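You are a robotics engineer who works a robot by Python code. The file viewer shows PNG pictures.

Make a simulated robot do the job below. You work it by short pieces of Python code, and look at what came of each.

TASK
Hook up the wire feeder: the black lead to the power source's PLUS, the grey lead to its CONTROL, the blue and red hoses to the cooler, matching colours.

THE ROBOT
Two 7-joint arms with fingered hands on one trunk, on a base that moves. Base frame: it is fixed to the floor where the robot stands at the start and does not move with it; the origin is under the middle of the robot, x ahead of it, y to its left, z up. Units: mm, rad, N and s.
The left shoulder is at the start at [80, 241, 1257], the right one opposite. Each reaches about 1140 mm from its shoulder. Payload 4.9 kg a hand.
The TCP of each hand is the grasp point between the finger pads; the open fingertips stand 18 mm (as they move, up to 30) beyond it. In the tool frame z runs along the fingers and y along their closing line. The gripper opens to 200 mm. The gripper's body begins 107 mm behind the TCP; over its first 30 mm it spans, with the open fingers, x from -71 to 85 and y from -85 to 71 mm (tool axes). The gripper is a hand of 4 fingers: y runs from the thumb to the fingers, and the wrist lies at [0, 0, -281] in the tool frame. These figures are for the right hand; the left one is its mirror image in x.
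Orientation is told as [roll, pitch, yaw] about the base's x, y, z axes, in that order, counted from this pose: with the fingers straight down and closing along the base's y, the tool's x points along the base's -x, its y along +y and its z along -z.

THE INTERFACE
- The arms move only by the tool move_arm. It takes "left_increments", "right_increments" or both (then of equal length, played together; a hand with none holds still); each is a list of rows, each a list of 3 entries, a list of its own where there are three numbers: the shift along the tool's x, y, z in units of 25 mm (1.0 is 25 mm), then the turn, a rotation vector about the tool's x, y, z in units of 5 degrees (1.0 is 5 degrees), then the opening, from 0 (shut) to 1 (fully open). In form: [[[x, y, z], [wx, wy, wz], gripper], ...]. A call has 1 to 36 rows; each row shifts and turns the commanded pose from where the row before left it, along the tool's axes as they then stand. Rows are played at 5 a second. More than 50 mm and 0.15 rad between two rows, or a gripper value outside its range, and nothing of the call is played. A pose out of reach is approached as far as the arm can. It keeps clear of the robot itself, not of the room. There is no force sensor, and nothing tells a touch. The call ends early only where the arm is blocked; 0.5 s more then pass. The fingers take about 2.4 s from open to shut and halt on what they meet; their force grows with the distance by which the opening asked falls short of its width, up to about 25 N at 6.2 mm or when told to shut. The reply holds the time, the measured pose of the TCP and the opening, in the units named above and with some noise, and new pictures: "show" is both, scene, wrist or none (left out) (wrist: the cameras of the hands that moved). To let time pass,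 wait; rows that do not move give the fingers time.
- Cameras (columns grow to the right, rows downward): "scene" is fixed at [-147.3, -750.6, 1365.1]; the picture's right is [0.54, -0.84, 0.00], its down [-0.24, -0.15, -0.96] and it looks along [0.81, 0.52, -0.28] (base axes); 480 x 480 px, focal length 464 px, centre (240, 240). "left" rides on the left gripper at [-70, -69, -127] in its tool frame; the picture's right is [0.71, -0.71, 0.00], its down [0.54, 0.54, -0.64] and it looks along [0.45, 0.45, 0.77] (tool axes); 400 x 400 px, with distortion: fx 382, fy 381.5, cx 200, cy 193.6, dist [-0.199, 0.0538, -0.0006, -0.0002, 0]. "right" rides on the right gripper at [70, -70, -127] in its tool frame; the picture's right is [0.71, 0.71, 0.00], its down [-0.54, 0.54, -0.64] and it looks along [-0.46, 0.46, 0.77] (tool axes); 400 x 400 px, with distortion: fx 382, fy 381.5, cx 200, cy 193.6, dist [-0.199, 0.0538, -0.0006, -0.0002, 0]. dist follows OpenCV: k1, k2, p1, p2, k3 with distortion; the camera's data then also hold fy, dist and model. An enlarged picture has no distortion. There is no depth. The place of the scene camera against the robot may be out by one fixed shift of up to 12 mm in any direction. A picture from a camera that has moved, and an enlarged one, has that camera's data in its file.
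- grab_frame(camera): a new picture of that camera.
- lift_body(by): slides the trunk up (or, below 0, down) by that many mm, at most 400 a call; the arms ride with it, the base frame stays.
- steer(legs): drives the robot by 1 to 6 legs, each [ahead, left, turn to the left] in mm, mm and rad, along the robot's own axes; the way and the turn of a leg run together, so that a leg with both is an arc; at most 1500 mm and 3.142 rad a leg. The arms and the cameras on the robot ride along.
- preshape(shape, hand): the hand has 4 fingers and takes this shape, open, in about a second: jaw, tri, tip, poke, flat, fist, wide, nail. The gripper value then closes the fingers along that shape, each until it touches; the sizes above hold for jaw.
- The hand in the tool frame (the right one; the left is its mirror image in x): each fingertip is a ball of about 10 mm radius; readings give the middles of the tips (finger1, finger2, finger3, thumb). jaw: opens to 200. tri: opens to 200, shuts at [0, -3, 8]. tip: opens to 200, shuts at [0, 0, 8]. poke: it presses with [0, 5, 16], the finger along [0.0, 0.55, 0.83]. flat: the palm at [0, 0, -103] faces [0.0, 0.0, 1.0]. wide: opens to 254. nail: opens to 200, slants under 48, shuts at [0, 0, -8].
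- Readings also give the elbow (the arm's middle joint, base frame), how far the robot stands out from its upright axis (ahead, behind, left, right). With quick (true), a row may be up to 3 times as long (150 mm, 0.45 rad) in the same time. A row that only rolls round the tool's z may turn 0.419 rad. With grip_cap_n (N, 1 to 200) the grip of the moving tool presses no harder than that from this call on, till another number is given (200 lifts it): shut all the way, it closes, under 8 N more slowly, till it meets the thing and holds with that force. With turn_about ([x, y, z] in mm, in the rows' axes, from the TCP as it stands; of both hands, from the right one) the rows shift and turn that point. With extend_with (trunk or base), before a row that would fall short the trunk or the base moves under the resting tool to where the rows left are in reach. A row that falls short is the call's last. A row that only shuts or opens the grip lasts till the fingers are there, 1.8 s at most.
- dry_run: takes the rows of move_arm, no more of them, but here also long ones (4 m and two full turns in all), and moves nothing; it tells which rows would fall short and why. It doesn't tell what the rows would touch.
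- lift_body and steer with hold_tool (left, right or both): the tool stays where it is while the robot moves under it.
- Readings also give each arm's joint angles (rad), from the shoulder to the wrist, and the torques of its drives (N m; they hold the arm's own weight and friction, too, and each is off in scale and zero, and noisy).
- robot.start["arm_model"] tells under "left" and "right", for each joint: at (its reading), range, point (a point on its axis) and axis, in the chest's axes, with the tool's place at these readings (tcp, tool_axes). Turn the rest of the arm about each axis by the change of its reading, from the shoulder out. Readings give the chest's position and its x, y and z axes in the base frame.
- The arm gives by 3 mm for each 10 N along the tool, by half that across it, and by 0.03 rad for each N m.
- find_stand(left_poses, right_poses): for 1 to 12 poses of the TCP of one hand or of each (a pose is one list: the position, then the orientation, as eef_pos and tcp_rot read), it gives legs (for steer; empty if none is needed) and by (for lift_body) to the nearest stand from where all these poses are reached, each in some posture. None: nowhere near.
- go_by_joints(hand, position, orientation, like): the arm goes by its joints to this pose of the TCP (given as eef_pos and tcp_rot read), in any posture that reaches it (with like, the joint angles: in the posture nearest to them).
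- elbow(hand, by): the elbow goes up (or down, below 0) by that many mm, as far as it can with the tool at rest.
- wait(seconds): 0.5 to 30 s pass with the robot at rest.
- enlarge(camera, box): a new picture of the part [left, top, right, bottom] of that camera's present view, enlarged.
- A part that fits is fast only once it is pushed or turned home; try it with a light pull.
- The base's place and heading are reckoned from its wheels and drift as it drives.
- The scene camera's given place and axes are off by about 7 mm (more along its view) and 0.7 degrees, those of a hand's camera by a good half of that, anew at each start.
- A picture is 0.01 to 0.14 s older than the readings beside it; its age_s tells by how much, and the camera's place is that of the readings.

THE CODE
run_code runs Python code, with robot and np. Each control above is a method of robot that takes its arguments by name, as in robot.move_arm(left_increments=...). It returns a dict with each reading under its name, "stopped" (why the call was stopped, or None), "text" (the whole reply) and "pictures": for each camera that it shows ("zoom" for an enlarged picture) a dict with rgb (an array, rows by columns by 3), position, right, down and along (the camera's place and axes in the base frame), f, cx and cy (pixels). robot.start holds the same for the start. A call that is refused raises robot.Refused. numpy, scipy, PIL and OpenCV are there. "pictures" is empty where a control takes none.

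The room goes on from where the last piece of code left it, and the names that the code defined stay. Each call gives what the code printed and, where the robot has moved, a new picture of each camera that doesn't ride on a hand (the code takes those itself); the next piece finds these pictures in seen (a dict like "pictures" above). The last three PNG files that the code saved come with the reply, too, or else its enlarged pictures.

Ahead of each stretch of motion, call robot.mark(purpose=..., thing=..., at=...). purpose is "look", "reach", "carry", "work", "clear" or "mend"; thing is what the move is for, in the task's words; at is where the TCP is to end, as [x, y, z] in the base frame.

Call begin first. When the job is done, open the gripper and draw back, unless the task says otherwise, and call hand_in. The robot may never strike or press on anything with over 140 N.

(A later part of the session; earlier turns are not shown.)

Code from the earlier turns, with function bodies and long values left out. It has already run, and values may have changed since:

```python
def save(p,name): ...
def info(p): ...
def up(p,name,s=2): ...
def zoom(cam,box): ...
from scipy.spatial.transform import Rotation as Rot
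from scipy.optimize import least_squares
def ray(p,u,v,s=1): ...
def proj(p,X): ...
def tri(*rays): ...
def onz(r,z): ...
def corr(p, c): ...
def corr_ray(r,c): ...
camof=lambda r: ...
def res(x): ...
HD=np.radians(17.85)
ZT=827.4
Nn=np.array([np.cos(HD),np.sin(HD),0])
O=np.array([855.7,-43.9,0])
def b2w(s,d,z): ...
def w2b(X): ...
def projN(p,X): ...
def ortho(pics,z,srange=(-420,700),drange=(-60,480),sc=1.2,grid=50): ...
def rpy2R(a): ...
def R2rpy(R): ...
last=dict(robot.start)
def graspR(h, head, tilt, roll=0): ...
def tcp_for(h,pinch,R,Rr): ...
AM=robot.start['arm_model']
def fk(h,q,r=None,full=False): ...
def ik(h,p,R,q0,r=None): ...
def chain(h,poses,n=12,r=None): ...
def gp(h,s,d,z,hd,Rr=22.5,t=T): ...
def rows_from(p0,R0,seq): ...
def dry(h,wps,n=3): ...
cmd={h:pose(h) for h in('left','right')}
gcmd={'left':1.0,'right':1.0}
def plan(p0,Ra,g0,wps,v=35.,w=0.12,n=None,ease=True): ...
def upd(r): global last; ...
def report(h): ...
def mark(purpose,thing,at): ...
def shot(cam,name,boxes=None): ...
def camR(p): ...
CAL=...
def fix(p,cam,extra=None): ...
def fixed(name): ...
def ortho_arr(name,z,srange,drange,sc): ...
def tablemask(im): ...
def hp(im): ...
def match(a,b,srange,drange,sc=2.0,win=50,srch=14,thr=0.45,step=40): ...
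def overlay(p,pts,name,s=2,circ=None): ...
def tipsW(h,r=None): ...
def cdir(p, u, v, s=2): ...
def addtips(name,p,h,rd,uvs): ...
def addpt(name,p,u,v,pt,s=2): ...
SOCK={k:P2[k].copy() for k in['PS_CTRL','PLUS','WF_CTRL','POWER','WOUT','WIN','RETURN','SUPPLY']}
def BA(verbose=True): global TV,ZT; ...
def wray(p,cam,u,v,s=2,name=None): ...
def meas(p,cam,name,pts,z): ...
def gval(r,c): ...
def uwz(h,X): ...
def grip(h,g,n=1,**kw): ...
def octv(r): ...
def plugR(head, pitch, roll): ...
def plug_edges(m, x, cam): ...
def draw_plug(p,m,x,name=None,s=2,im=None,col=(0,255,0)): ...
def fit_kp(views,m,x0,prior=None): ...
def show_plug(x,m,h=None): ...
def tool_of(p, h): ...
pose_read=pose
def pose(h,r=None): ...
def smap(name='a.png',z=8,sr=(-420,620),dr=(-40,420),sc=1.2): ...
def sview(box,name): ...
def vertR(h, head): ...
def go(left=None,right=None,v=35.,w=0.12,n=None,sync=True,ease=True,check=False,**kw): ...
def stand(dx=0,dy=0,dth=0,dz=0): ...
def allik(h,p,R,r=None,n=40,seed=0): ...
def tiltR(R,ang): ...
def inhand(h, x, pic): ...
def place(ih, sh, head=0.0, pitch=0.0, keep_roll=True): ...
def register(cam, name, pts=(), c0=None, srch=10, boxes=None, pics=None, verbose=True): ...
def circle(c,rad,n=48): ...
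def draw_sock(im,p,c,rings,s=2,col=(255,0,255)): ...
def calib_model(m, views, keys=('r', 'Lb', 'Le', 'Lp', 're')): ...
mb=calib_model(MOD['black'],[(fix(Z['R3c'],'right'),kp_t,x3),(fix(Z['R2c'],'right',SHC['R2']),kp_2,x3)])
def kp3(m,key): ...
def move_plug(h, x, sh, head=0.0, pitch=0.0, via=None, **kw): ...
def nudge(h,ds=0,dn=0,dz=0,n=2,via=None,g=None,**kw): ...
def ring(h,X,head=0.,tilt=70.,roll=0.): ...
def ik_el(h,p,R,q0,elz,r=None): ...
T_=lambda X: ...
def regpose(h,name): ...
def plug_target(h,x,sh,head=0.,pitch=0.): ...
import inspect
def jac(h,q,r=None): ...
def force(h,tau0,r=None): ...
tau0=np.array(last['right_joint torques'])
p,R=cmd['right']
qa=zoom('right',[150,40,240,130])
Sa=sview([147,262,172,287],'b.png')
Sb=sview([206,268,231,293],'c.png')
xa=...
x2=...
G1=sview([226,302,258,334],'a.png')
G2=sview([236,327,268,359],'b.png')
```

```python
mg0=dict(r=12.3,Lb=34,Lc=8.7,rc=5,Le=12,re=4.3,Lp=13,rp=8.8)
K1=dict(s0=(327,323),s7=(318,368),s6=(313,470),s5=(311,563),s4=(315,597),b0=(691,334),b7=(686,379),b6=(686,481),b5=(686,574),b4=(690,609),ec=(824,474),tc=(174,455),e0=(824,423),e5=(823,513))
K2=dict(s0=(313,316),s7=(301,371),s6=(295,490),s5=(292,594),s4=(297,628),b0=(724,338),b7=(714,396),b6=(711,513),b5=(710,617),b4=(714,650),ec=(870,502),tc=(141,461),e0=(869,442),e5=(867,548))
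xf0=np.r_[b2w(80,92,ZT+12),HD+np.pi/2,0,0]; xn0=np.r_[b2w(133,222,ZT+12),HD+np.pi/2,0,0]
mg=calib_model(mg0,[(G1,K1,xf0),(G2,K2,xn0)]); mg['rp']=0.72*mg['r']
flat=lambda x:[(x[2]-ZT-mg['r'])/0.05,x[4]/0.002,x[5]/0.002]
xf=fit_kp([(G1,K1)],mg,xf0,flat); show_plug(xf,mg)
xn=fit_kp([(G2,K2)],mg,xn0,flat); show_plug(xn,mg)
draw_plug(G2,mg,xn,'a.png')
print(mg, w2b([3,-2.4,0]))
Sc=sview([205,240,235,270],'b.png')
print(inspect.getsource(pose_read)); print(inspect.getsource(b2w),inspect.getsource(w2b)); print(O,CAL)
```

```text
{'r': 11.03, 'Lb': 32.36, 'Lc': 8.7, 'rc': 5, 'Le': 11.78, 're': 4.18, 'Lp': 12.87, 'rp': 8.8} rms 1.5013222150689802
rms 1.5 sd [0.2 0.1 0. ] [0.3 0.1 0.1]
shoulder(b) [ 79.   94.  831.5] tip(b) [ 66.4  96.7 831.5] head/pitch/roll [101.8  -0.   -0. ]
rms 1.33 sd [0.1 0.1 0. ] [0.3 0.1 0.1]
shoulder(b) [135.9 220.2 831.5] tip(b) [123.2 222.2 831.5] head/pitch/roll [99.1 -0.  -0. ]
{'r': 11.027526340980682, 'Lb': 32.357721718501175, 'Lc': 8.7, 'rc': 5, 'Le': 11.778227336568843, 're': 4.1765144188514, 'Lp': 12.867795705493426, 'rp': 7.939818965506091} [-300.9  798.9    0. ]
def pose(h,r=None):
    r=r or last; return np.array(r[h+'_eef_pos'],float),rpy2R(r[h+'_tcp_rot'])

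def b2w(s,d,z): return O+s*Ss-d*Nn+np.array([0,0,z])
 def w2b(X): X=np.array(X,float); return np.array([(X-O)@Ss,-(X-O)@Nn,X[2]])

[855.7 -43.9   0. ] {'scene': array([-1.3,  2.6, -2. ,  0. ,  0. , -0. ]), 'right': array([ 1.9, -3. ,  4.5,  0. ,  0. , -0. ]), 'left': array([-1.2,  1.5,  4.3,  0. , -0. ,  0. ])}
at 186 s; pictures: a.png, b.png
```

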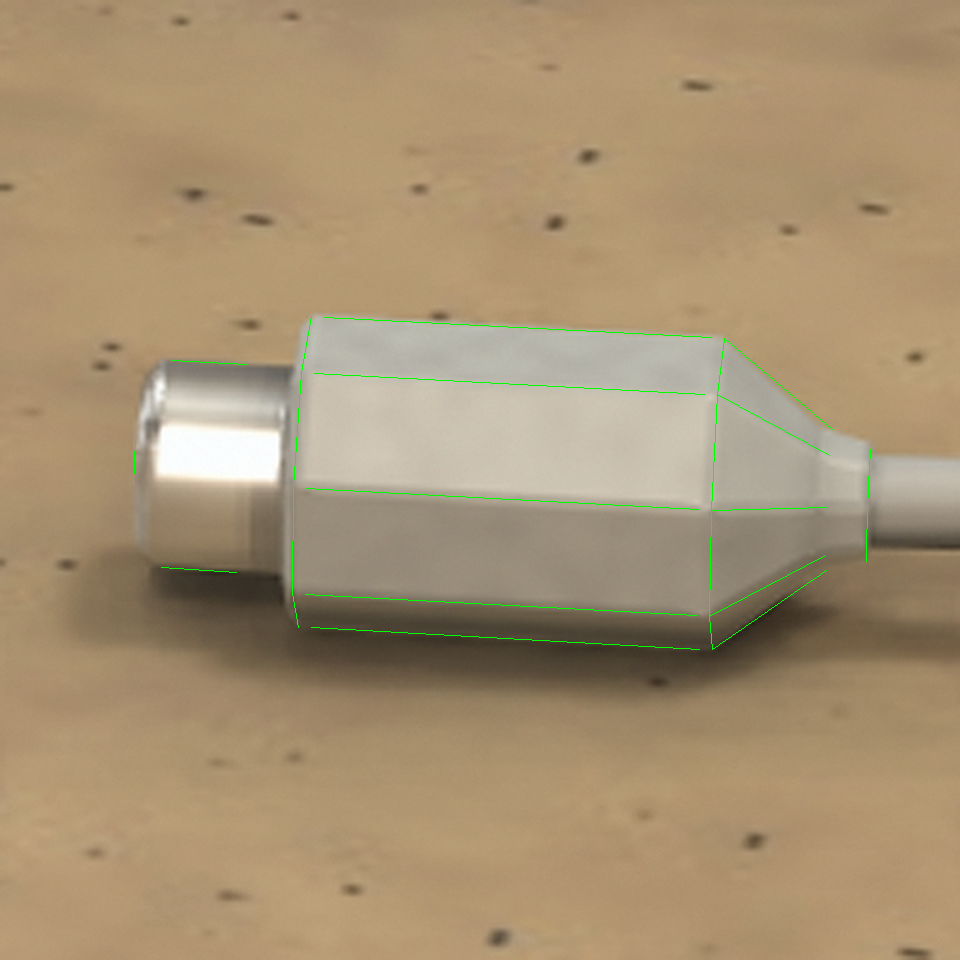

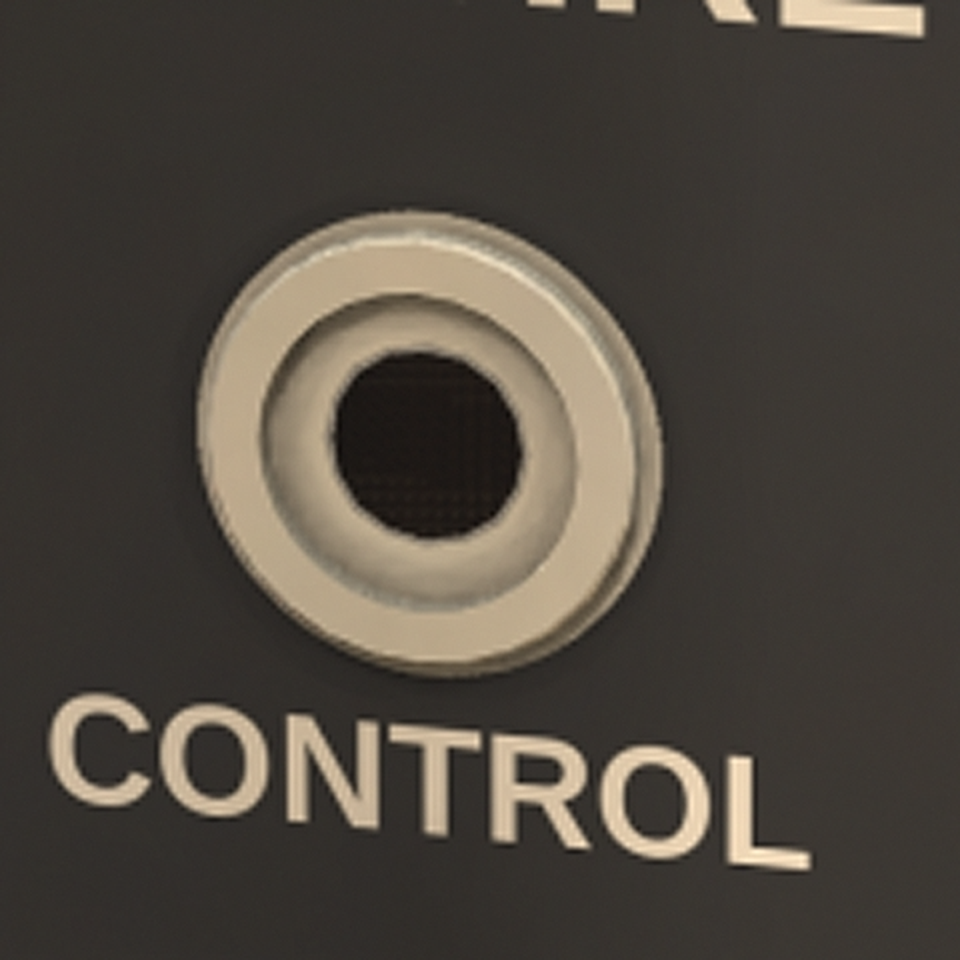

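```python
def standat(s,d,hd,dz=0):
    b=np.array([*last['robot x, y, heading'][:2],0]); t=b2w(s,d,0)-b
    return stand(t[0],t[1],HD+np.radians(hd)-last['robot x, y, heading'][2],dz)
def swivel(h,q,r):
    pts=fk(h,q,r,True)[2]; S,E,W=pts[1],pts[3],pts[5]; a=(W-S)/np.linalg.norm(W-S); dn=np.array([0,0,-1.])+a*a[2]; dn/=np.linalg.norm(dn)
    out=np.cross(dn,a) if h=='right' else -np.cross(dn,a)
    e=E-S; return np.degrees(np.arctan2(e@out,e@dn))   # 0 = elbow down, + = outward
def ik_sw(h,p,R,q0,sw,r):
    def f(q):
        pp,RR=fk(h,q,r); return np.r_[(pp-p),300*Rot.from_matrix(RR@R.T).as_rotvec(),3*((swivel(h,q,r)-sw+180)%360-180)]
    s=least_squares(f,q0,method='lm'); return (s.x+np.pi)%(2*np.pi)-np.pi,np.linalg.norm(s.fun)
def variants(h,q):
    w=lambda a:(a+np.pi)%(2*np.pi)-np.pi
    q2=q.copy(); q2[4]+=np.pi; q2[5]*=-1; q2[6]+=np.pi; return [w(q),w(q2)]
def marg(h,q):
    rg=np.array(AM[h]['range']); m=np.minimum(q-rg[:,0],rg[:,1]-q); return m.min(),int(m.argmin())+1
def table(h,poses,r,sws=(-30,0,30,60,90)):
    sg=1 if h=='right' else -1
    for nm,p,R in poses:
        print(nm)
        for sw in sws:
            best=None
            for q0 in ([0,1.2,0,1.5,0,-.8,0],[0,1.2,-1.2*sg,1.5,0,.8,0],[0,1.2,1.2*sg,1.5,1,-.8,2]):
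                q,e=ik_sw(h,p,R,np.array(q0,float),sw,r)
                if e<1 and q[3]>0 and (best is None or marg(h,np.r_[q[:4],0,0,0])[0]>marg(h,np.r_[best[:4],0,0,0])[0]): best=q
            if best is None: print('   ',sw,'none'); continue
            print('   ',sw,' | '.join(np.array2string(v,precision=2)+' m%.2f@%d'%marg(h,v) for v in sorted(variants(h,best),key=lambda v:v[5])),'el',np.round(w2b(fk(h,best,r,True)[2][3])))
def pinch_of(x,back): return w2b(x[:3]-plugR(*x[3:6])[:,0]*back)
pn=pinch_of(xn,28); pf=pinch_of(xf,28); t48=np.radians(48)
KP=[('near pick',*gp('right',*pn,99,19.2,t48)),('far pick',*gp('right',*pf,102,19.2,t48)),
    ('PS_CTRL',*gp('right',-170,33,970.5,0,19.2,t48)),('WF_CTRL',*gp('right',0,33,970.5,0,19.2,t48)),('WF ring66',*ring('right',SOCK['WF_CTRL']-Nn*36,0,66)),('SUPPLY',*ring('right',SOCK['SUPPLY']-Nn*25,0,75))]
print('now swivel',swivel('right',np.array(last['right_joint angles']),last))
print('=== here'); table('right',KP,last)
print('=== moved'); rM=standat(-40,790,0); table('right',KP,rM)
```

```text
0.75  0.    1.11 -2.31  2.32 -2.66] m-0.31@6 el [134. 521. 959.]
    30 [ 0.63  0.84 -0.69  1.11  1.37 -2.07  0.64] m-0.06@6 | [ 0.63  0.84 -0.69  1.11 -1.77  2.07 -2.51] m-0.06@6 el [217. 569. 983.]
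    60 [ 0.81  1.06 -1.25  1.11  1.81 -1.78  0.63] m0.23@6 | [ 0.81  1.06 -1.25  1.11 -1.33  1.78 -2.51] m0.23@6 el [ 286.  592. 1050.]
    90 [ 0.83  1.32 -1.72  1.11  2.24 -1.53  0.51] m0.48@6 | [ 0.83  1.32 -1.72  1.11 -0.9   1.53 -2.64] m0.37@7 el [ 322.  584. 1142.]
far pick
    -30 [ 0.04  1.18  0.56  0.34  0.14 -2.02  0.16] m-0.01@6 | [ 0.04  1.18  0.56  0.34 -3.    2.02 -2.98] m-0.14@5 el [ 115.  407. 1117.]
    0 [ 0.13  1.15  0.01  0.34  0.7  -1.98  0.25] m0.03@6 | [ 0.13  1.15  0.01  0.34 -2.45  1.98 -2.89] m0.03@6 el [ 128.  415. 1113.]
    30 [ 0.22  1.18 -0.55  0.34  1.23 -1.91  0.31] m0.10@6 | [ 0.22  1.18 -0.55  0.34 -1.91  1.91 -2.83] m0.10@6 el [ 143.  421. 1117.]
    60 [ 0.28  1.24 -1.09  0.34  1.75 -1.82  0.32] m0.19@6 | [ 0.28  1.24 -1.09  0.34 -1.39  1.82 -2.83] m0.18@7 el [ 154.  423. 1128.]
    90 [ 0.3   1.32 -1.61  0.34  2.26 -1.73  0.28] m0.27@6 | [ 0.3   1.32 -1.61  0.34 -0.88  1.73 -2.86] m0.14@7 el [ 159.  421. 1143.]
PS_CTRL
    -30 [-1.14  0.73  0.85  1.86 -0.43 -1.46  2.07] m0.55@6 | [-1.14  0.73  0.85  1.86  2.71  1.46 -1.07] m0.15@5 el [-266.  560.  940.]
    0 [-0.52  0.56  0.01  1.86 -0.15 -1.59  2.49] m0.42@6 | [-0.52  0.56  0.01  1.86  2.99  1.59 -0.65] m-0.13@5 el [-109.  534.  898.]
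    30 [ 0.1   0.72 -0.84  1.86  0.15 -1.58  2.92] m0.08@7 | [ 0.1   0.72 -0.84  1.86 -2.99  1.58 -0.22] m-0.12@5 el [ 46. 497. 940.]
    60 [ 0.34  1.08 -1.33  1.86  0.43 -1.46 -2.95] m0.05@7 | [ 0.34  1.08 -1.33  1.86 -2.71  1.46  0.19] m0.15@5 el [ 157.  458. 1056.]
    90 [ 0.37  1.48 -1.67  1.86  0.64 -1.23 -2.57] m0.44@7 | [ 0.37  1.48 -1.67  1.86 -2.5   1.23  0.57] m0.36@5 el [ 195.  429. 1213.]
WF_CTRL
    -30 [-0.85  0.72  0.86  1.89 -0.22 -1.56  1.86] m0.45@6 | [-0.85  0.72  0.86  1.89  2.92  1.56 -1.28] m-0.06@5 el [-189.  514.  936.]
    0 [-0.22  0.54  0.01  1.89  0.07 -1.59  2.29] m0.42@6 | [-0.22  0.54  0.01  1.89 -3.07  1.59 -0.85] m-0.21@5 el [-29. 535. 894.]
    30 [ 0.42  0.71 -0.85  1.89  0.35 -1.5   2.72] m0.28@7 | [ 0.42  0.71 -0.85  1.89 -2.79  1.5  -0.42] m0.07@5 el [132. 545. 936.]
    60 [ 0.66  1.08 -1.34  1.89  0.57 -1.3   3.12] m-0.11@7 | [ 0.66  1.08 -1.34  1.89 -2.57  1.3  -0.03] m0.29@5 el [ 251.  540. 1054.]
    90 [ 0.68  1.48 -1.68  1.89  0.71 -1.03 -2.79] m0.21@7 | [ 0.68  1.48 -1.68  1.89 -2.43  1.03  0.35] m0.43@5 el [ 296.  523. 1213.]
WF ring66
    -30 [-1.1   0.55  1.14  2.01  0.04 -1.2   1.78] m0.55@4 | [-1.1   0.55  1.14  2.01 -3.1   1.2  -1.37] m-0.24@5 el [-204.  597.  884.]
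    0 [-0.21  0.3   0.01  2.01  0.11 -1.16  2.27] m0.55@4 | [-0.21  0.3   0.01  2.01 -3.03  1.16 -0.87] m-0.17@5 el [-36. 630. 840.]
    30 [ 0.69  0.55 -1.13  2.01  0.15 -1.1   2.77] m0.23@7 | [ 0.69  0.55 -1.13  2.01 -2.99  1.1  -0.37] m-0.13@5 el [134. 634. 884.]
    60 [ 0.83  0.96 -1.55  2.01  0.16 -1.03 -3.  ] m0.00@7 | [ 0.83  0.96 -1.55  2.01 -2.98  1.03  0.14] m-0.12@5 el [ 263.  609. 1002.]
    90 [ 0.77  1.38 -1.83  2.01  0.12 -0.96 -2.46] m0.54@7 | [ 0.77  1.38 -1.83  2.01 -3.02  0.96  0.68] m-0.16@5 el [ 314.  560. 1163.]
SUPPLY
    -30 [-0.37  0.57  1.    1.55  0.63 -1.13  1.24] m0.88@6 | [-0.37  0.57  1.    1.55 -2.51  1.13 -1.9 ] m0.35@5 el [-33. 537. 892.]
    0 [ 0.3   0.39  0.01  1.55  0.82 -0.88  1.57] m1.02@4 | [ 0.3   0.39  0.01  1.55 -2.32  0.88 -1.57] m0.54@5 el [ 68. 628. 859.]
    30 [ 0.98  0.57 -0.99  1.55  0.91 -0.59  1.94] m0.89@1 | [ 0.98  0.57 -0.99  1.55 -2.23  0.59 -1.2 ] m0.63@5 el [186. 694. 892.]
    60 [ 1.14  0.9  -1.51  1.55  0.72 -0.3   2.55] m0.45@7 | [ 1.14  0.9  -1.51  1.55 -2.42  0.3  -0.59] m0.44@5 el [291. 718. 982.]
    90 [ 1.1   1.25 -1.88  1.55 -0.45 -0.23 -2.17] m0.69@3 | [ 1.1   1.25 -1.88  1.55  2.69  0.23  0.97] m0.17@5 el [ 354.  692. 1104.]
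=== moved
near pick
    -30 [-0.49  0.56  1.08  1.81  0.38 -2.56  0.51] m-0.55@6 | [-0.49  0.56  1.08  1.81 -2.77  2.56 -2.64] m-0.55@6 el [108. 474. 887.]
    0 [ 0.3   0.34  0.01  1.81  1.05 -2.27  0.99] m-0.26@6 | [ 0.3   0.34  0.01  1.81 -2.09  2.27 -2.15] m-0.26@6 el [251. 535. 848.]
    30 [ 1.1   0.56 -1.07  1.81  1.44 -1.87  1.14] m0.14@6 | [ 1.1   0.56 -1.07  1.81 -1.7   1.87 -2.  ] m0.14@6 el [404. 568. 887.]
    60 [ 1.25  0.94 -1.53  1.81  1.75 -1.44  1.13] m0.56@6 | [ 1.25  0.94 -1.53  1.81 -1.4   1.44 -2.01] m0.56@6 el [525. 563. 993.]
    90 [ 1.2   1.33 -1.86  1.81  2.11 -1.05  0.98] m0.67@1 | [ 1.2   1.33 -1.86  1.81 -1.04  1.05 -2.16] m0.67@1 el [ 582.  522. 1138.]
far pick
    -30 [-0.33  0.72  0.81  1.4   0.34 -2.33  0.53] m-0.32@6 | [-0.33  0.72  0.81  1.4  -2.81  2.33 -2.61] m-0.32@6 el [121. 405. 939.]
    0 [ 0.16  0.59  0.01  1.4   0.94 -2.12  0.88] m-0.11@6 | [ 0.16  0.59  0.01  1.4  -2.2   2.12 -2.26] m-0.11@6 el [240. 435. 908.]
    30 [ 0.65  0.72 -0.8   1.4   1.39 -1.8   1.03] m0.21@6 | [ 0.65  0.72 -0.8   1.4  -1.75  1.8  -2.11] m0.21@6 el [363. 445. 939.]
    60 [ 0.85  1.   -1.35  1.4   1.79 -1.45  1.02] m0.56@6 | [ 0.85  1.   -1.35  1.4  -1.35  1.45 -2.12] m0.56@6 el [ 455.  432. 1025.]
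    90 [ 0.85  1.33 -1.77  1.4   2.22 -1.13  0.87] m0.64@5 | [ 0.85  1.33 -1.77  1.4  -0.92  1.13 -2.27] m0.73@7 el [ 494.  401. 1141.]
PS_CTRL
    -30 [-1.23  0.76  0.81  1.77 -0.77 -1.4   2.45] m0.55@7 | [-1.23  0.76  0.81  1.77  2.38  1.4  -0.69] m0.49@5 el [-104.  575.  951.]
    0 [-0.65  0.6   0.01  1.77 -0.47 -1.64  2.79] m0.21@7 | [-0.65  0.6   0.01  1.77  2.67  1.64 -0.35] m0.19@5 el [ 21. 487. 910.]
    30 [-0.08  0.76 -0.8   1.77 -0.1  -1.76 -3.09] m-0.09@7 | [-0.08  0.76 -0.8   1.77  3.04  1.76  0.05] m-0.18@5 el [140. 390. 951.]
    60 [ 0.16  1.1  -1.3   1.77  0.29 -1.72 -2.67] m0.29@6 | [ 0.16  1.1  -1.3   1.77 -2.85  1.72  0.48] m0.01@5 el [ 221.  311. 1062.]
    90 [ 0.2   1.48 -1.66  1.77  0.63 -1.53 -2.29] m0.48@6 | [ 0.2   1.48 -1.66  1.77 -2.51  1.53  0.85] m0.35@5 el [ 242.  271. 1214.]
WF_CTRL
    -30 [-1.11  0.67  0.93  2.03 -0.55 -1.5   2.17] m0.51@6 | [-1.11  0.67  0.93  2.03  2.59  1.5  -0.97] m0.27@5 el [-56. 554. 919.]
    0 [-0.39  0.46  0.01  2.03 -0.28 -1.69  2.59] m0.32@6 | [-0.39  0.46  0.01  2.03  2.86  1.69 -0.56] m0.01@5 el [106. 496. 874.]
    30 [ 0.34  0.66 -0.92  2.03  0.04 -1.75  3.05] m-0.04@7 | [ 0.34  0.66 -0.92  2.03 -3.1   1.75 -0.1 ] m-0.24@5 el [262. 426. 919.]
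    60 [ 0.57  1.06 -1.38  2.03  0.35 -1.65 -2.78] m0.22@7 | [ 0.57  1.06 -1.38  2.03 -2.79  1.65  0.36] m0.07@5 el [ 371.  361. 1043.]
    90 [ 0.58  1.48 -1.69  2.03  0.6  -1.44 -2.38] m0.53@4 | [ 0.58  1.48 -1.69  2.03 -2.54  1.44  0.76] m0.32@5 el [ 404.  321. 1213.]
WF ring66
    -30 [-1.47  0.52  1.27  2.13 -0.46 -1.06  2.21] m0.40@1 | [-1.47  0.52  1.27  2.13  2.69  1.06 -0.93] m0.18@5 el [-31. 652. 873.]
    0 [-0.45  0.22  0.02  2.13 -0.42 -1.26  2.68] m0.32@7 | [-0.45  0.22  0.02  2.13  2.72  1.26 -0.46] m0.14@5 el [137. 592. 828.]
    30 [ 0.59  0.51 -1.26  2.13 -0.29 -1.43  3.13] m-0.13@7 | [ 0.59  0.51 -1.26  2.13  2.85  1.43 -0.01] m0.01@5 el [291. 502. 873.]
    60 [ 0.68  0.95 -1.62  2.13 -0.11 -1.52 -2.69] m0.32@7 | [ 0.68  0.95 -1.62  2.13  3.03  1.52  0.45] m-0.17@5 el [390. 407. 995.]
    90 [ 0.6   1.38 -1.87  2.13  0.1  -1.53 -2.21] m0.43@4 | [ 0.6   1.38 -1.87  2.13 -3.04  1.53  0.93] m-0.18@5 el [ 407.  331. 1162.]
SUPPLY
    -30 [-1.17  0.44  1.72  2.07  0.45 -0.98  1.49] m0.50@4 | [-1.17  0.44  1.72  2.07 -2.69  0.98 -1.65] m0.17@5 el [ 43. 605. 847.]
    0 [-0.64  0.    0.89  2.07  0.34 -0.8   2.05] m0.50@4 | [-0.64  0.    0.89  2.07 -2.8   0.8  -1.1 ] m0.06@5 el [205. 673. 809.]
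    30 [-1.47 -0.43  1.43  2.07  0.09 -0.7   2.72] m0.28@7 | [-1.47 -0.43  1.43  2.07 -3.06  0.7  -0.42] m-0.19@5 el [380. 691. 847.]
    60 [ 1.51  0.85 -1.88  2.07 -0.22 -0.73 -2.85] m0.15@7 | [ 1.51  0.85 -1.88  2.07  2.92  0.73  0.29] m-0.06@5 el [520. 654. 953.]
    90 [ 1.31  1.25 -2.08  2.07 -0.41 -0.88 -2.23] m0.49@3 | [ 1.31  1.25 -2.08  2.07  2.73  0.88  0.91] m0.13@5 el [ 589.  572. 1097.]
at 186 s; pictures: none, as the robot has not moved
```

```python
def jpath(h,qa,qb,r=None,n=41,pr=False):
    r=r or last; P=[];W=[];E=[];Z=[]
    for t in np.linspace(0,1,n):
        p,R,pts=fk(h,qa+(qb-qa)*t,r,True); P.append(p);W.append(pts[5]);E.append(pts[3]);Z.append(R[:,2])
    P=np.array(P); a=P[-1]-P[0]; L=np.linalg.norm(a); a/=L; tt=np.clip((P-P[0])@a,0,L); dev=np.linalg.norm(P-P[0]-tt[:,None]*a,axis=1)
    if pr:
        for i in range(0,n,4): print('  ',np.round(w2b(P[i])),'wr',np.round(w2b(W[i])),'el',np.round(w2b(E[i])),'dev',round(dev[i]))
    return dev.max(),min(P[0,2],P[-1,2])-P[:,2].min(),np.linalg.norm(np.diff(P,axis=0),axis=1).sum()
q0=np.array(last['right_joint angles'])
res=[]
for (s1,d1,z1,t1,h1) in [(-120,200,1050,60,0),(-80,200,1100,75,-10),(-50,220,1100,90,-20),(-50,220,1000,70,-20),(0,220,1100,90,-25)]:
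    pa,Ra=gp('right',s1,d1,z1,h1,0,np.radians(t1)); qa,e=ik('right',pa,Ra,q0); qa,e=ik('right',pa,Ra,qa)
    for (s2,d2,z2,t2,h2,sw) in [(200,220,950,48,99,60),(200,220,1000,48,60,40),(150,220,1000,55,30,20),(100,200,1050,70,0,0),(100,200,1050,60,10,10),(50,200,1100,80,-10,-20)]:
        pb,Rb=gp('right',s2,d2,z2,h2,0,np.radians(t2)); qb,e2=ik_sw('right',pb,Rb,np.array([0.3,.8,-.5,1.5,1,-1.2,1.5]),sw,last)
        if qb[5]>0: qb=variants('right',qb)[1]
        res.append((jpath('right',qa,qb),(s1,d1,z1,t1,h1),(s2,d2,z2,t2,h2,sw),qa,qb,e,e2))
for r_ in sorted(res,key=lambda r_:r_[0][0])[:16]: print(np.round(r_[0]),r_[1],r_[2],np.array2string(r_[3],precision=2),np.array2string(r_[4],precision=2),round(r_[5],1),round(r_[6],1))
```

```text
[176.   0. 520.] (-50, 220, 1100, 90, -20) (50, 200, 1100, 80, -10, -20) [-1.67 -0.06  1.04  2.48  2.36  1.08 -0.28] [ 1.75 -0.34 -1.76  2.53  0.05 -1.23  1.99] 0.0 0.0
[176.   0. 518.] (0, 220, 1100, 90, -25) (50, 200, 1100, 80, -10, -20) [-1.63 -0.05  1.09  2.48  2.36  1.08 -0.28] [ 1.75 -0.34 -1.76  2.53  0.05 -1.23  1.99] 0.0 0.0
[244.   0. 680.] (-50, 220, 1100, 90, -20) (100, 200, 1050, 70, 0, 0) [-1.67 -0.06  1.04  2.48  2.36  1.08 -0.28] [ 0.11  0.15  0.02  2.43  0.42 -1.41  2.12] 0.0 0.0
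[245.   0. 676.] (0, 220, 1100, 90, -25) (100, 200, 1050, 70, 0, 0) [-1.63 -0.05  1.09  2.48  2.36  1.08 -0.28] [ 0.11  0.15  0.02  2.43  0.42 -1.41  2.12] 0.0 0.0
[267.   0. 763.] (-50, 220, 1100, 90, -20) (150, 220, 1000, 55, 30, 20) [-1.67 -0.06  1.04  2.48  2.36  1.08 -0.28] [ 1.02  0.51 -0.75  2.09  1.13 -1.6   1.88] 0.0 0.0
[270.   0. 761.] (0, 220, 1100, 90, -25) (150, 220, 1000, 55, 30, 20) [-1.63 -0.05  1.09  2.48  2.36  1.08 -0.28] [ 1.02  0.51 -0.75  2.09  1.13 -1.6   1.88] 0.0 0.0
[275.   0. 761.] (-50, 220, 1100, 90, -20) (100, 200, 1050, 60, 10, 10) [-1.67 -0.06  1.04  2.48  2.36  1.08 -0.28] [ 0.65  0.36 -0.5   2.35  0.66 -1.62  2.2 ] 0.0 0.0
[280.   0. 759.] (0, 220, 1100, 90, -25) (100, 200, 1050, 60, 10, 10) [-1.63 -0.05  1.09  2.48  2.36  1.08 -0.28] [ 0.65  0.36 -0.5   2.35  0.66 -1.62  2.2 ] 0.0 0.0
[324.   0. 906.] (-50, 220, 1100, 90, -20) (200, 220, 1000, 48, 60, 40) [-1.67 -0.06  1.04  2.48  2.36  1.08 -0.28] [ 1.04  0.92 -0.93  1.64  1.61 -1.68  1.42] 0.0 0.0
[332.   0. 907.] (0, 220, 1100, 90, -25) (200, 220, 1000, 48, 60, 40) [-1.63 -0.05  1.09  2.48  2.36  1.08 -0.28] [ 1.04  0.92 -0.93  1.64  1.61 -1.68  1.42] 0.0 0.0
[ 393.    0. 1155.] (-50, 220, 1100, 90, -20) (200, 220, 950, 48, 99, 60) [-1.67 -0.06  1.04  2.48  2.36  1.08 -0.28] [ 0.82  1.19 -1.17  1.09  1.89 -1.9   0.68] 0.0 0.0
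[ 413.    0. 1166.] (0, 220, 1100, 90, -25) (200, 220, 950, 48, 99, 60) [-1.63 -0.05  1.09  2.48  2.36  1.08 -0.28] [ 0.82  1.19 -1.17  1.09  1.89 -1.9   0.68] 0.0 0.0
[ 427.    0. 1085.] (-80, 200, 1100, 75, -10) (50, 200, 1100, 80, -10, -20) [-1.77  0.78  1.5   2.52  2.81  1.12 -1.38] [ 1.75 -0.34 -1.76  2.53  0.05 -1.23  1.99] 2.1 0.0
[ 449.    0. 1160.] (-80, 200, 1100, 75, -10) (100, 200, 1050, 70, 0, 0) [-1.77  0.78  1.5   2.52  2.81  1.12 -1.38] [ 0.11  0.15  0.02  2.43  0.42 -1.41  2.12] 2.1 0.0
[ 472.    0. 1283.] (-120, 200, 1050, 60, 0) (50, 200, 1100, 80, -10, -20) [-1.67  0.99  1.5   2.48  2.75  1.4  -1.65] [ 1.75 -0.34 -1.76  2.53  0.05 -1.23  1.99] 0.0 0.0
[ 495.    0. 1307.] (-50, 220, 1000, 70, -20) (100, 200, 1050, 70, 0, 0) [-1.82  1.11  1.81  2.44  2.81  0.82 -1.61] [ 0.11  0.15  0.02  2.43  0.42 -1.41  2.12] 15.3 0.0
at 186 s; pictures: none, as the robot has not moved
```

```python
def byW(W,hd,tl,h='right'):
    R=graspR(h,HD+np.radians(hd),np.radians(tl)); return b2w(*W)+R[:,2]*281,R
def solve(h,p,R,sw,br,r=None,q0=None):
    r=r or last
    q,e=ik_sw(h,p,R,np.array([0.,.8,-.02*sw,1.7,1,-1.0,1.0]) if q0 is None else q0,sw,r)
    return sorted(variants(h,q),key=lambda v:v[5])[0 if br=='B' else 1],e
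res=[]
for W1 in [(-100,350,1080),(-60,380,1040),(-20,380,1020)]:
  for hd1,t1 in [(-30,75),(-40,80),(-35,90),(-20,80)]:
    pa,Ra=byW(W1,hd1,t1); qa,e=solve('right',pa,Ra,-42,'A')
    for W2,hd2,t2,sw in [((80,400,1030),15,80,-15),((150,400,1030),25,75,0),((200,400,1050),35,70,15),((60,420,1020),0,85,-25),((250,380,1060),50,65,30)]:
        pb,Rb=byW(W2,hd2,t2); qb,e2=solve('right',pb,Rb,sw,'B')
        res.append((jpath('right',qa,qb),(W1,hd1,t1),(W2,hd2,t2,sw),qa,qb,w2b(pa),w2b(pb)))
for r_ in sorted(res,key=lambda r_:r_[0][0])[:40:2]: print(np.round(r_[0]),r_[1],r_[2],np.array2string(r_[3],precision=2),np.array2string(r_[4],precision=2),np.round(r_[5]),np.round(r_[6]))
```

```text
[140.   0. 416.] ((-100, 350, 1080), -35, 90) ((60, 420, 1020), 0, 85, -25) [-1.54  0.68  1.48  2.14  2.46  0.5  -0.88] [-1.49  0.38  1.7   2.21  0.56 -0.97  1.55] [  61.  120. 1080.] [ 60. 140. 996.]
[166.   0. 513.] ((-100, 350, 1080), -35, 90) ((80, 400, 1030), 15, 80, -15) [-1.54  0.68  1.48  2.14  2.46  0.5  -0.88] [-1.24  0.24  1.38  2.16  0.7  -1.15  1.6 ] [  61.  120. 1080.] [  8. 133. 981.]
[174.   0. 483.] ((-20, 380, 1020), -35, 90) ((60, 420, 1020), 0, 85, -25) [-1.54  0.63  1.69  2.15  2.92  0.43 -1.21] [-1.49  0.38  1.7   2.21  0.56 -0.97  1.55] [ 141.  150. 1020.] [ 60. 140. 996.]
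[195.   0. 555.] ((-60, 380, 1040), -35, 90) ((80, 400, 1030), 15, 80, -15) [-1.61  0.64  1.65  2.18  2.7   0.45 -1.03] [-1.24  0.24  1.38  2.16  0.7  -1.15  1.6 ] [ 101.  150. 1040.] [  8. 133. 981.]
[198.   0. 541.] ((-100, 350, 1080), -40, 80) ((80, 400, 1030), 15, 80, -15) [-1.54  0.68  1.48  2.14  2.29  0.67 -0.73] [-1.24  0.24  1.38  2.16  0.7  -1.15  1.6 ] [  78.  138. 1031.] [  8. 133. 981.]
[209.   0. 535.] ((-60, 380, 1040), -30, 75) ((60, 420, 1020), 0, 85, -25) [-1.61  0.64  1.65  2.18  2.73  0.72 -1.07] [-1.49  0.38  1.7   2.21  0.56 -0.97  1.55] [ 76. 145. 967.] [ 60. 140. 996.]
[214.   0. 590.] ((-20, 380, 1020), -35, 90) ((80, 400, 1030), 15, 80, -15) [-1.54  0.63  1.69  2.15  2.92  0.43 -1.21] [-1.24  0.24  1.38  2.16  0.7  -1.15  1.6 ] [ 141.  150. 1020.] [  8. 133. 981.]
[216.   0. 559.] ((-20, 380, 1020), -30, 75) ((60, 420, 1020), 0, 85, -25) [-1.54  0.63  1.69  2.15  2.88  0.71 -1.18] [-1.49  0.38  1.7   2.21  0.56 -0.97  1.55] [116. 145. 947.] [ 60. 140. 996.]
[228.   0. 577.] ((-60, 380, 1040), -40, 80) ((80, 400, 1030), 15, 80, -15) [-1.61  0.64  1.65  2.18  2.48  0.61 -0.83] [-1.24  0.24  1.38  2.16  0.7  -1.15  1.6 ] [118. 168. 991.] [  8. 133. 981.]
[238.   0. 605.] ((-20, 380, 1020), -40, 80) ((80, 400, 1030), 15, 80, -15) [-1.54  0.63  1.69  2.15  2.64  0.58 -0.96] [-1.24  0.24  1.38  2.16  0.7  -1.15  1.6 ] [158. 168. 971.] [  8. 133. 981.]
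[252.   0. 723.] ((-20, 380, 1020), -20, 80) ((80, 400, 1030), 15, 80, -15) [-1.54  0.63  1.69  2.15 -3.12  0.72 -1.44] [-1.24  0.24  1.38  2.16  0.7  -1.15  1.6 ] [ 75. 120. 971.] [  8. 133. 981.]
[257.   0. 661.] ((-60, 380, 1040), -20, 80) ((80, 400, 1030), 15, 80, -15) [-1.61  0.64  1.65  2.18  3.02  0.71 -1.33] [-1.24  0.24  1.38  2.16  0.7  -1.15  1.6 ] [ 35. 120. 991.] [  8. 133. 981.]
[284.   0. 766.] ((-100, 350, 1080), -35, 90) ((150, 400, 1030), 25, 75, 0) [-1.54  0.68  1.48  2.14  2.46  0.5  -0.88] [ 0.13  0.12  0.03  2.09  0.94 -1.24  1.62] [  61.  120. 1080.] [ 35. 154. 957.]
[320.   0. 801.] ((-100, 350, 1080), -40, 80) ((150, 400, 1030), 25, 75, 0) [-1.54  0.68  1.48  2.14  2.29  0.67 -0.73] [ 0.13  0.12  0.03  2.09  0.94 -1.24  1.62] [  78.  138. 1031.] [ 35. 154. 957.]
[346.   0. 833.] ((-60, 380, 1040), -40, 80) ((150, 400, 1030), 25, 75, 0) [-1.61  0.64  1.65  2.18  2.48  0.61 -0.83] [ 0.13  0.12  0.03  2.09  0.94 -1.24  1.62] [118. 168. 991.] [ 35. 154. 957.]
[357.   0. 869.] ((-100, 350, 1080), -20, 80) ((150, 400, 1030), 25, 75, 0) [-1.54  0.68  1.48  2.14  2.82  0.73 -1.2 ] [ 0.13  0.12  0.03  2.09  0.94 -1.24  1.62] [  -5.   90. 1031.] [ 35. 154. 957.]
[373.   0. 956.] ((-20, 380, 1020), -20, 80) ((150, 400, 1030), 25, 75, 0) [-1.54  0.63  1.69  2.15 -3.12  0.72 -1.44] [ 0.13  0.12  0.03  2.09  0.94 -1.24  1.62] [ 75. 120. 971.] [ 35. 154. 957.]
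[380.   0. 889.] ((-60, 380, 1040), -30, 75) ((150, 400, 1030), 25, 75, 0) [-1.61  0.64  1.65  2.18  2.73  0.72 -1.07] [ 0.13  0.12  0.03  2.09  0.94 -1.24  1.62] [ 76. 145. 967.] [ 35. 154. 957.]
[390.   0. 912.] ((-20, 380, 1020), -30, 75) ((150, 400, 1030), 25, 75, 0) [-1.54  0.63  1.69  2.15  2.88  0.71 -1.18] [ 0.13  0.12  0.03  2.09  0.94 -1.24  1.62] [116. 145. 947.] [ 35. 154. 957.]
[ 423.    0. 1025.] ((-100, 350, 1080), -40, 80) ((200, 400, 1050), 35, 70, 15) [-1.54  0.68  1.48  2.14  2.29  0.67 -0.73] [ 1.07  0.29 -0.94  2.05  1.16 -1.3   1.65] [  78.  138. 1031.] [ 49. 184. 954.]
at 186 s; pictures: none, as the robot has not moved
```

```python
pg,Rg=gp('right',*pn,99,19.2,t48)
pre=(pg-Rg[:,2]*25+[0,0,40],Rg)
def dry(h,wps,n=36):
    st=pose(h); sq=plan(*st,gcmd[h],[(a,b,None) for a,b in wps],35.,0.12,n,False)
    r=robot.dry_run(**{h+'_increments':rows_from(*st,sq)}); return r
r=dry('right',[gp('right',-60,150,1010,20,0,t48),gp('right',80,200,960,65,0,t48),pre]); print(r['text']); print({k:v for k,v in r.items() if k!='text'})
for t in (80,90,100,110,120):
    r=dry('right',[byW((-100,360,1080),-30,t-10),byW((-20,360,1050),-30,t),byW((100,360,1050),0,t-5),byW((300,330,1080),55,62),pre]); print(t,r['text'])
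```

```text
right hand would fall short: row 19, 20, 21, 22, 23, 24, 25, 26, 27, 28, 29, 30, 31, 32, 33, 34, 35, 36 (row 19: joint 6, 7 at its end (1 is at the shoulder); short by 8.0 mm and 0.035 rad; another posture of the arm reaches the last pose; with extend_with the robot looks for a place from which the rows are in reach)
right fingertips at the last pose, as now bent (base frame): [[718.0, -244.0, 921.0], [732.0, -275.0, 884.0], [688.0, -297.0, 884.0], [672.0, -267.0, 922.0]]
{'stopped': None, 'right hand would fall short': 'row 19, 20, 21, 22, 23, 24, 25, 26, 27, 28, 29, 30, 31, 32, 33, 34, 35, 36 (row 19: joint 6, 7 at its end (1 is at the shoulder); short by 8.0 mm and 0.035 rad; another posture of the arm reaches the last pose; with extend_with the robot looks for a place from which the rows are in reach)', 'right fingertips at the last pose, as now bent (base frame)': [[718.0, -244.0, 921.0], [732.0, -275.0, 884.0], [688.0, -297.0, 884.0], [672.0, -267.0, 922.0]], 'pictures': {}}
80 right hand would fall short: row 13, 15, 16, 17, 18, 19, 20, 21, 22, 23, 24, 25, 26, 27 (row 13: joint 5 at its end (1 is at the shoulder); short by 6.0 mm and 0.07 rad; another posture of the arm reaches the last pose; with extend_with the robot looks for a place from which the rows are in reach)
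right fingertips at the last pose, as now bent (base frame): [[719.0, -244.0, 921.0], [733.0, -274.0, 884.0], [688.0, -297.0, 884.0], [673.0, -267.0, 921.0]]
90 right hand would fall short: row 13 (row 13: joint 5 at its end (1 is at the shoulder); short by 4.0 mm and 0.035 rad; another posture of the arm reaches the last pose; with extend_with the robot looks for a place from which the rows are in reach)
right fingertips at the last pose, as now bent (base frame): [[719.0, -244.0, 921.0], [732.0, -274.0, 884.0], [688.0, -296.0, 884.0], [673.0, -267.0, 922.0]]
100 right hand would fall short: row 14 (row 14: joint 5 at its end (1 is at the shoulder); short by 9.0 mm and 0.07 rad; another posture of the arm reaches the last pose; with extend_with the robot looks for a place from which the rows are in reach)
right fingertips at the last pose, as now bent (base frame): [[719.0, -244.0, 921.0], [733.0, -274.0, 885.0], [688.0, -297.0, 885.0], [673.0, -267.0, 922.0]]
110 right hand would fall short: row 15 (row 15: joint 5 at its end (1 is at the shoulder); short by 11.0 mm and 0.087 rad; another posture of the arm reaches the last pose; with extend_with the robot looks for a place from which the rows are in reach)
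right fingertips at the last pose, as now bent (base frame): [[719.0, -244.0, 921.0], [732.0, -274.0, 884.0], [688.0, -296.0, 884.0], [672.0, -267.0, 921.0]]
120 every row is in reach
right fingertips at the last pose, as now bent (base frame): [[719.0, -244.0, 921.0], [733.0, -274.0, 884.0], [688.0, -297.0, 884.0], [673.0, -267.0, 921.0]]
at 186 s; pictures: scene
```

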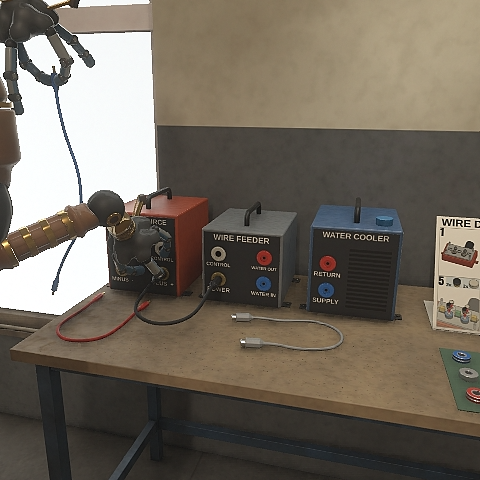

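```python
ok=[]
for W1,W2 in [((-110,370,1080),(-30,380,1040)),((-120,350,1100),(-50,350,1080)),((-100,380,1050),(-20,380,1000))]:
  for h1,h2 in [(-35,-35),(-40,-40),(-30,-38),(-40,-30)]:
    for t in (85,92,100,108):
        wps=[byW(W1,h1,t-15),byW(W2,h2,t),byW((100,370,1040),-5,t-3),byW((300,330,1080),55,62),pre]
        r=dry('right',wps,30); tx=r['text'].split('\n')[0]
        print(W1,h1,h2,t,tx[:110].replace('right hand would fall short','short'))
        if 'every row' in tx: ok.append((t,wps))
```

```text
(-110, 370, 1080) -35 -35 85 short: row 12 (row 12: joint 5 at its end (1 is at the shoulder); short by 17.0 mm and 0
(-110, 370, 1080) -35 -35 92 short: row 12 (row 12: joint 5 at its end (1 is at the shoulder); short by 17.0 mm and 0
(-110, 370, 1080) -35 -35 100 short: row 12 (row 12: joint 5 at its end (1 is at the shoulder); short by 15.0 mm and 0
(-110, 370, 1080) -35 -35 108 short: row 12 (row 12: joint 5 at its end (1 is at the shoulder); short by 7.0 mm and 0.
(-110, 370, 1080) -40 -40 85 short: row 12 (row 12: joint 5 at its end (1 is at the shoulder); short by 7.0 mm and 0.
(-110, 370, 1080) -40 -40 92 short: row 12 (row 12: joint 5 at its end (1 is at the shoulder); short by 6.0 mm and 0.
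(-110, 370, 1080) -40 -40 100 short: row 13 (row 13: joint 5 at its end (1 is at the shoulder); short by 20.0 mm and 0
(-110, 370, 1080) -40 -40 108 short: row 13 (row 13: joint 5 at its end (1 is at the shoulder); short by 19.0 mm and 0
(-110, 370, 1080) -30 -38 85 short: row 12 (row 12: joint 5 at its end (1 is at the shoulder); short by 14.0 mm and 0
(-110, 370, 1080) -30 -38 92 short: row 12 (row 12: joint 5 at its end (1 is at the shoulder); short by 10.0 mm and 0
(-110, 370, 1080) -30 -38 100 short: row 12 (row 12: joint 5 at its end (1 is at the shoulder); short by 4.0 mm and 0.
(-110, 370, 1080) -30 -38 108 short: row 13 (row 13: joint 5 at its end (1 is at the shoulder); short by 19.0 mm and 0
(-110, 370, 1080) -40 -30 85 short: row 12 (row 12: joint 5 at its end (1 is at the shoulder); short by 15.0 mm and 0
(-110, 370, 1080) -40 -30 92 short: row 12 (row 12: joint 5 at its end (1 is at the shoulder); short by 15.0 mm and 0
(-110, 370, 1080) -40 -30 100 short: row 12 (row 12: joint 5 at its end (1 is at the shoulder); short by 9.0 mm and 0.
(-110, 370, 1080) -40 -30 108 short: row 12 (row 12: joint 5 at its end (1 is at the shoulder); short by 5.0 mm and 0.
(-120, 350, 1100) -35 -35 85 every row is in reach
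(-120, 350, 1100) -35 -35 92 short: row 12 (row 12: joint 5 at its end (1 is at the shoulder); short by 16.0 mm and 0
(-120, 350, 1100) -35 -35 100 short: row 12 (row 12: joint 5 at its end (1 is at the shoulder); short by 7.0 mm and 0.
(-120, 350, 1100) -35 -35 108 short: row 12 (row 12: joint 5 at its end (1 is at the shoulder); short by 5.0 mm and 0.
(-120, 350, 1100) -40 -40 85 short: row 12 (row 12: joint 5 at its end (1 is at the shoulder); short by 6.0 mm and 0.
(-120, 350, 1100) -40 -40 92 short: row 12 (row 12: joint 5 at its end (1 is at the shoulder); short by 4.0 mm and 0.
(-120, 350, 1100) -40 -40 100 short: row 13 (row 13: joint 5 at its end (1 is at the shoulder); short by 16.0 mm and 0
(-120, 350, 1100) -40 -40 108 short: row 13 (row 13: joint 5 at its end (1 is at the shoulder); short by 14.0 mm and 0
(-120, 350, 1100) -30 -38 85 short: row 12 (row 12: joint 5 at its end (1 is at the shoulder); short by 14.0 mm and 0
(-120, 350, 1100) -30 -38 92 short: row 12 (row 12: joint 5 at its end (1 is at the shoulder); short by 7.0 mm and 0.
(-120, 350, 1100) -30 -38 100 short: row 12 (row 12: joint 5 at its end (1 is at the shoulder); short by 4.0 mm and 0.
(-120, 350, 1100) -30 -38 108 short: row 13 (row 13: joint 5 at its end (1 is at the shoulder); short by 16.0 mm and 0
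(-120, 350, 1100) -40 -30 85 short: row 11 (row 11: joint 5 at its end (1 is at the shoulder); short by 3.0 mm and 0.
(-120, 350, 1100) -40 -30 92 short: row 12 (row 12: joint 5 at its end (1 is at the shoulder); short by 17.0 mm and 0
(-120, 350, 1100) -40 -30 100 short: row 12 (row 12: joint 5 at its end (1 is at the shoulder); short by 8.0 mm and 0.
(-120, 350, 1100) -40 -30 108 short: row 12 (row 12: joint 5 at its end (1 is at the shoulder); short by 5.0 mm and 0.
(-100, 380, 1050) -35 -35 85 short: row 12 (row 12: joint 5 at its end (1 is at the shoulder); short by 16.0 mm and 0
(-100, 380, 1050) -35 -35 92 short: row 12 (row 12: joint 5 at its end (1 is at the shoulder); short by 17.0 mm and 0
(-100, 380, 1050) -35 -35 100 short: row 12 (row 12: joint 5 at its end (1 is at the shoulder); short by 16.0 mm and 0
(-100, 380, 1050) -35 -35 108 short: row 12 (row 12: joint 5 at its end (1 is at the shoulder); short by 9.0 mm and 0.
(-100, 380, 1050) -40 -40 85 short: row 12 (row 12: joint 5 at its end (1 is at the shoulder); short by 4.0 mm and 0.
(-100, 380, 1050) -40 -40 92 short: row 12 (row 12: joint 5 at its end (1 is at the shoulder); short by 5.0 mm and 0.
(-100, 380, 1050) -40 -40 100 short: row 12 (row 12: joint 5 at its end (1 is at the shoulder); short by 5.0 mm and 0.
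(-100, 380, 1050) -40 -40 108 short: row 13 (row 13: joint 5 at its end (1 is at the shoulder); short by 19.0 mm and 0
(-100, 380, 1050) -30 -38 85 short: row 12 (row 12: joint 5 at its end (1 is at the shoulder); short by 10.0 mm and 0
(-100, 380, 1050) -30 -38 92 short: row 12 (row 12: joint 5 at its end (1 is at the shoulder); short by 10.0 mm and 0
(-100, 380, 1050) -30 -38 100 short: row 12 (row 12: joint 5 at its end (1 is at the shoulder); short by 6.0 mm and 0.
(-100, 380, 1050) -30 -38 108 short: row 13 (row 13: joint 5 at its end (1 is at the shoulder); short by 20.0 mm and 0
(-100, 380, 1050) -40 -30 85 short: row 12 (row 12: joint 5 at its end (1 is at the shoulder); short by 14.0 mm and 0
(-100, 380, 1050) -40 -30 92 short: row 12 (row 12: joint 5 at its end (1 is at the shoulder); short by 14.0 mm and 0
(-100, 380, 1050) -40 -30 100 short: row 12 (row 12: joint 5 at its end (1 is at the shoulder); short by 9.0 mm and 0.
(-100, 380, 1050) -40 -30 108 short: row 12 (row 12: joint 5 at its end (1 is at the shoulder); short by 5.0 mm and 0.
at 186 s; pictures: scene
```

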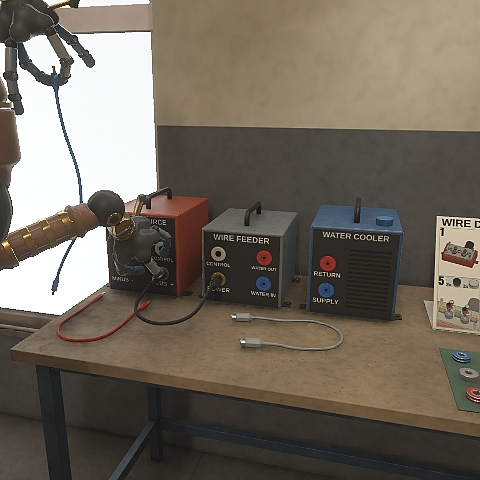

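```python
wps=[byW((-120,350,1100),-35,70),byW((-50,350,1080),-35,85),byW((100,370,1040),-5,82),byW((300,330,1080),55,62),pre]
sq=plan(*pose('right'),gcmd['right'],[(a,b,None) for a,b in wps],35.,0.12,30,False)
print([np.round(w2b(s_[0])).tolist() for s_ in sq[::3]])
mark('reach','grey lead',pre[0])
r=go(right=[(a,b,0.21) for a,b in wps],n=30,ease=False)
```

```text
[[-132.0, 87.0, 961.0], [-34.0, 116.0, 981.0], [55.0, 135.0, 1017.0], [115.0, 113.0, 1051.0], [124.0, 94.0, 1007.0], [120.0, 108.0, 984.0], [107.0, 150.0, 969.0], [97.0, 184.0, 954.0], [106.0, 191.0, 937.0], [143.0, 204.0, 920.0]]
right tcp(b) [171.4 213.7 909. ] err(s,d,z) [-3.7 -0.2  1.1] rot err [-0.13  0.   -1.09] grip 42.2 
  tips [[30.2, -0.4, 7.4], [0.3, 30.7, 8.3], [-31.0, -0.3, 8.4], [-0.2, -30.3, 7.9]] 
  q [0.862, 1.473, -1.806, 1.185, 2.398, -1.482, 0.518] tau [1.56, 47.14, 10.88, 0.81, 2.37, -0.8, -0.29] elbow(b) [ 342.5  589.4 1205.5]
t 199.7 30 rows []
at 200 s; pictures: scene
```

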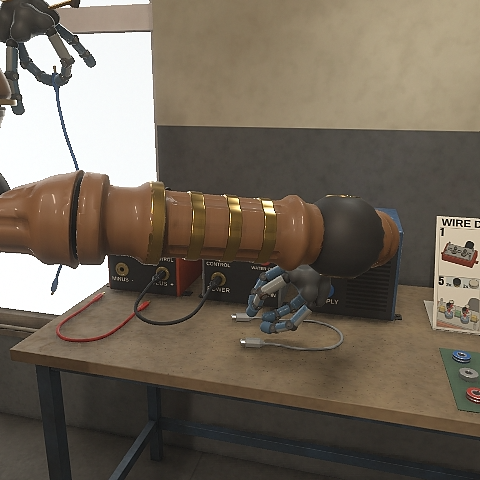

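```python
p=robot.grab_frame(camera='right')['pictures']['right']; up(p,'a.png')
qa=zoom('right',[140,130,260,250]); A=fix(qa,'right'); draw_plug(A,mg,xn,'b.png')
up(qa,'c.png')
```

```text
at 200 s; pictures: a.png, b.png, c.png
```

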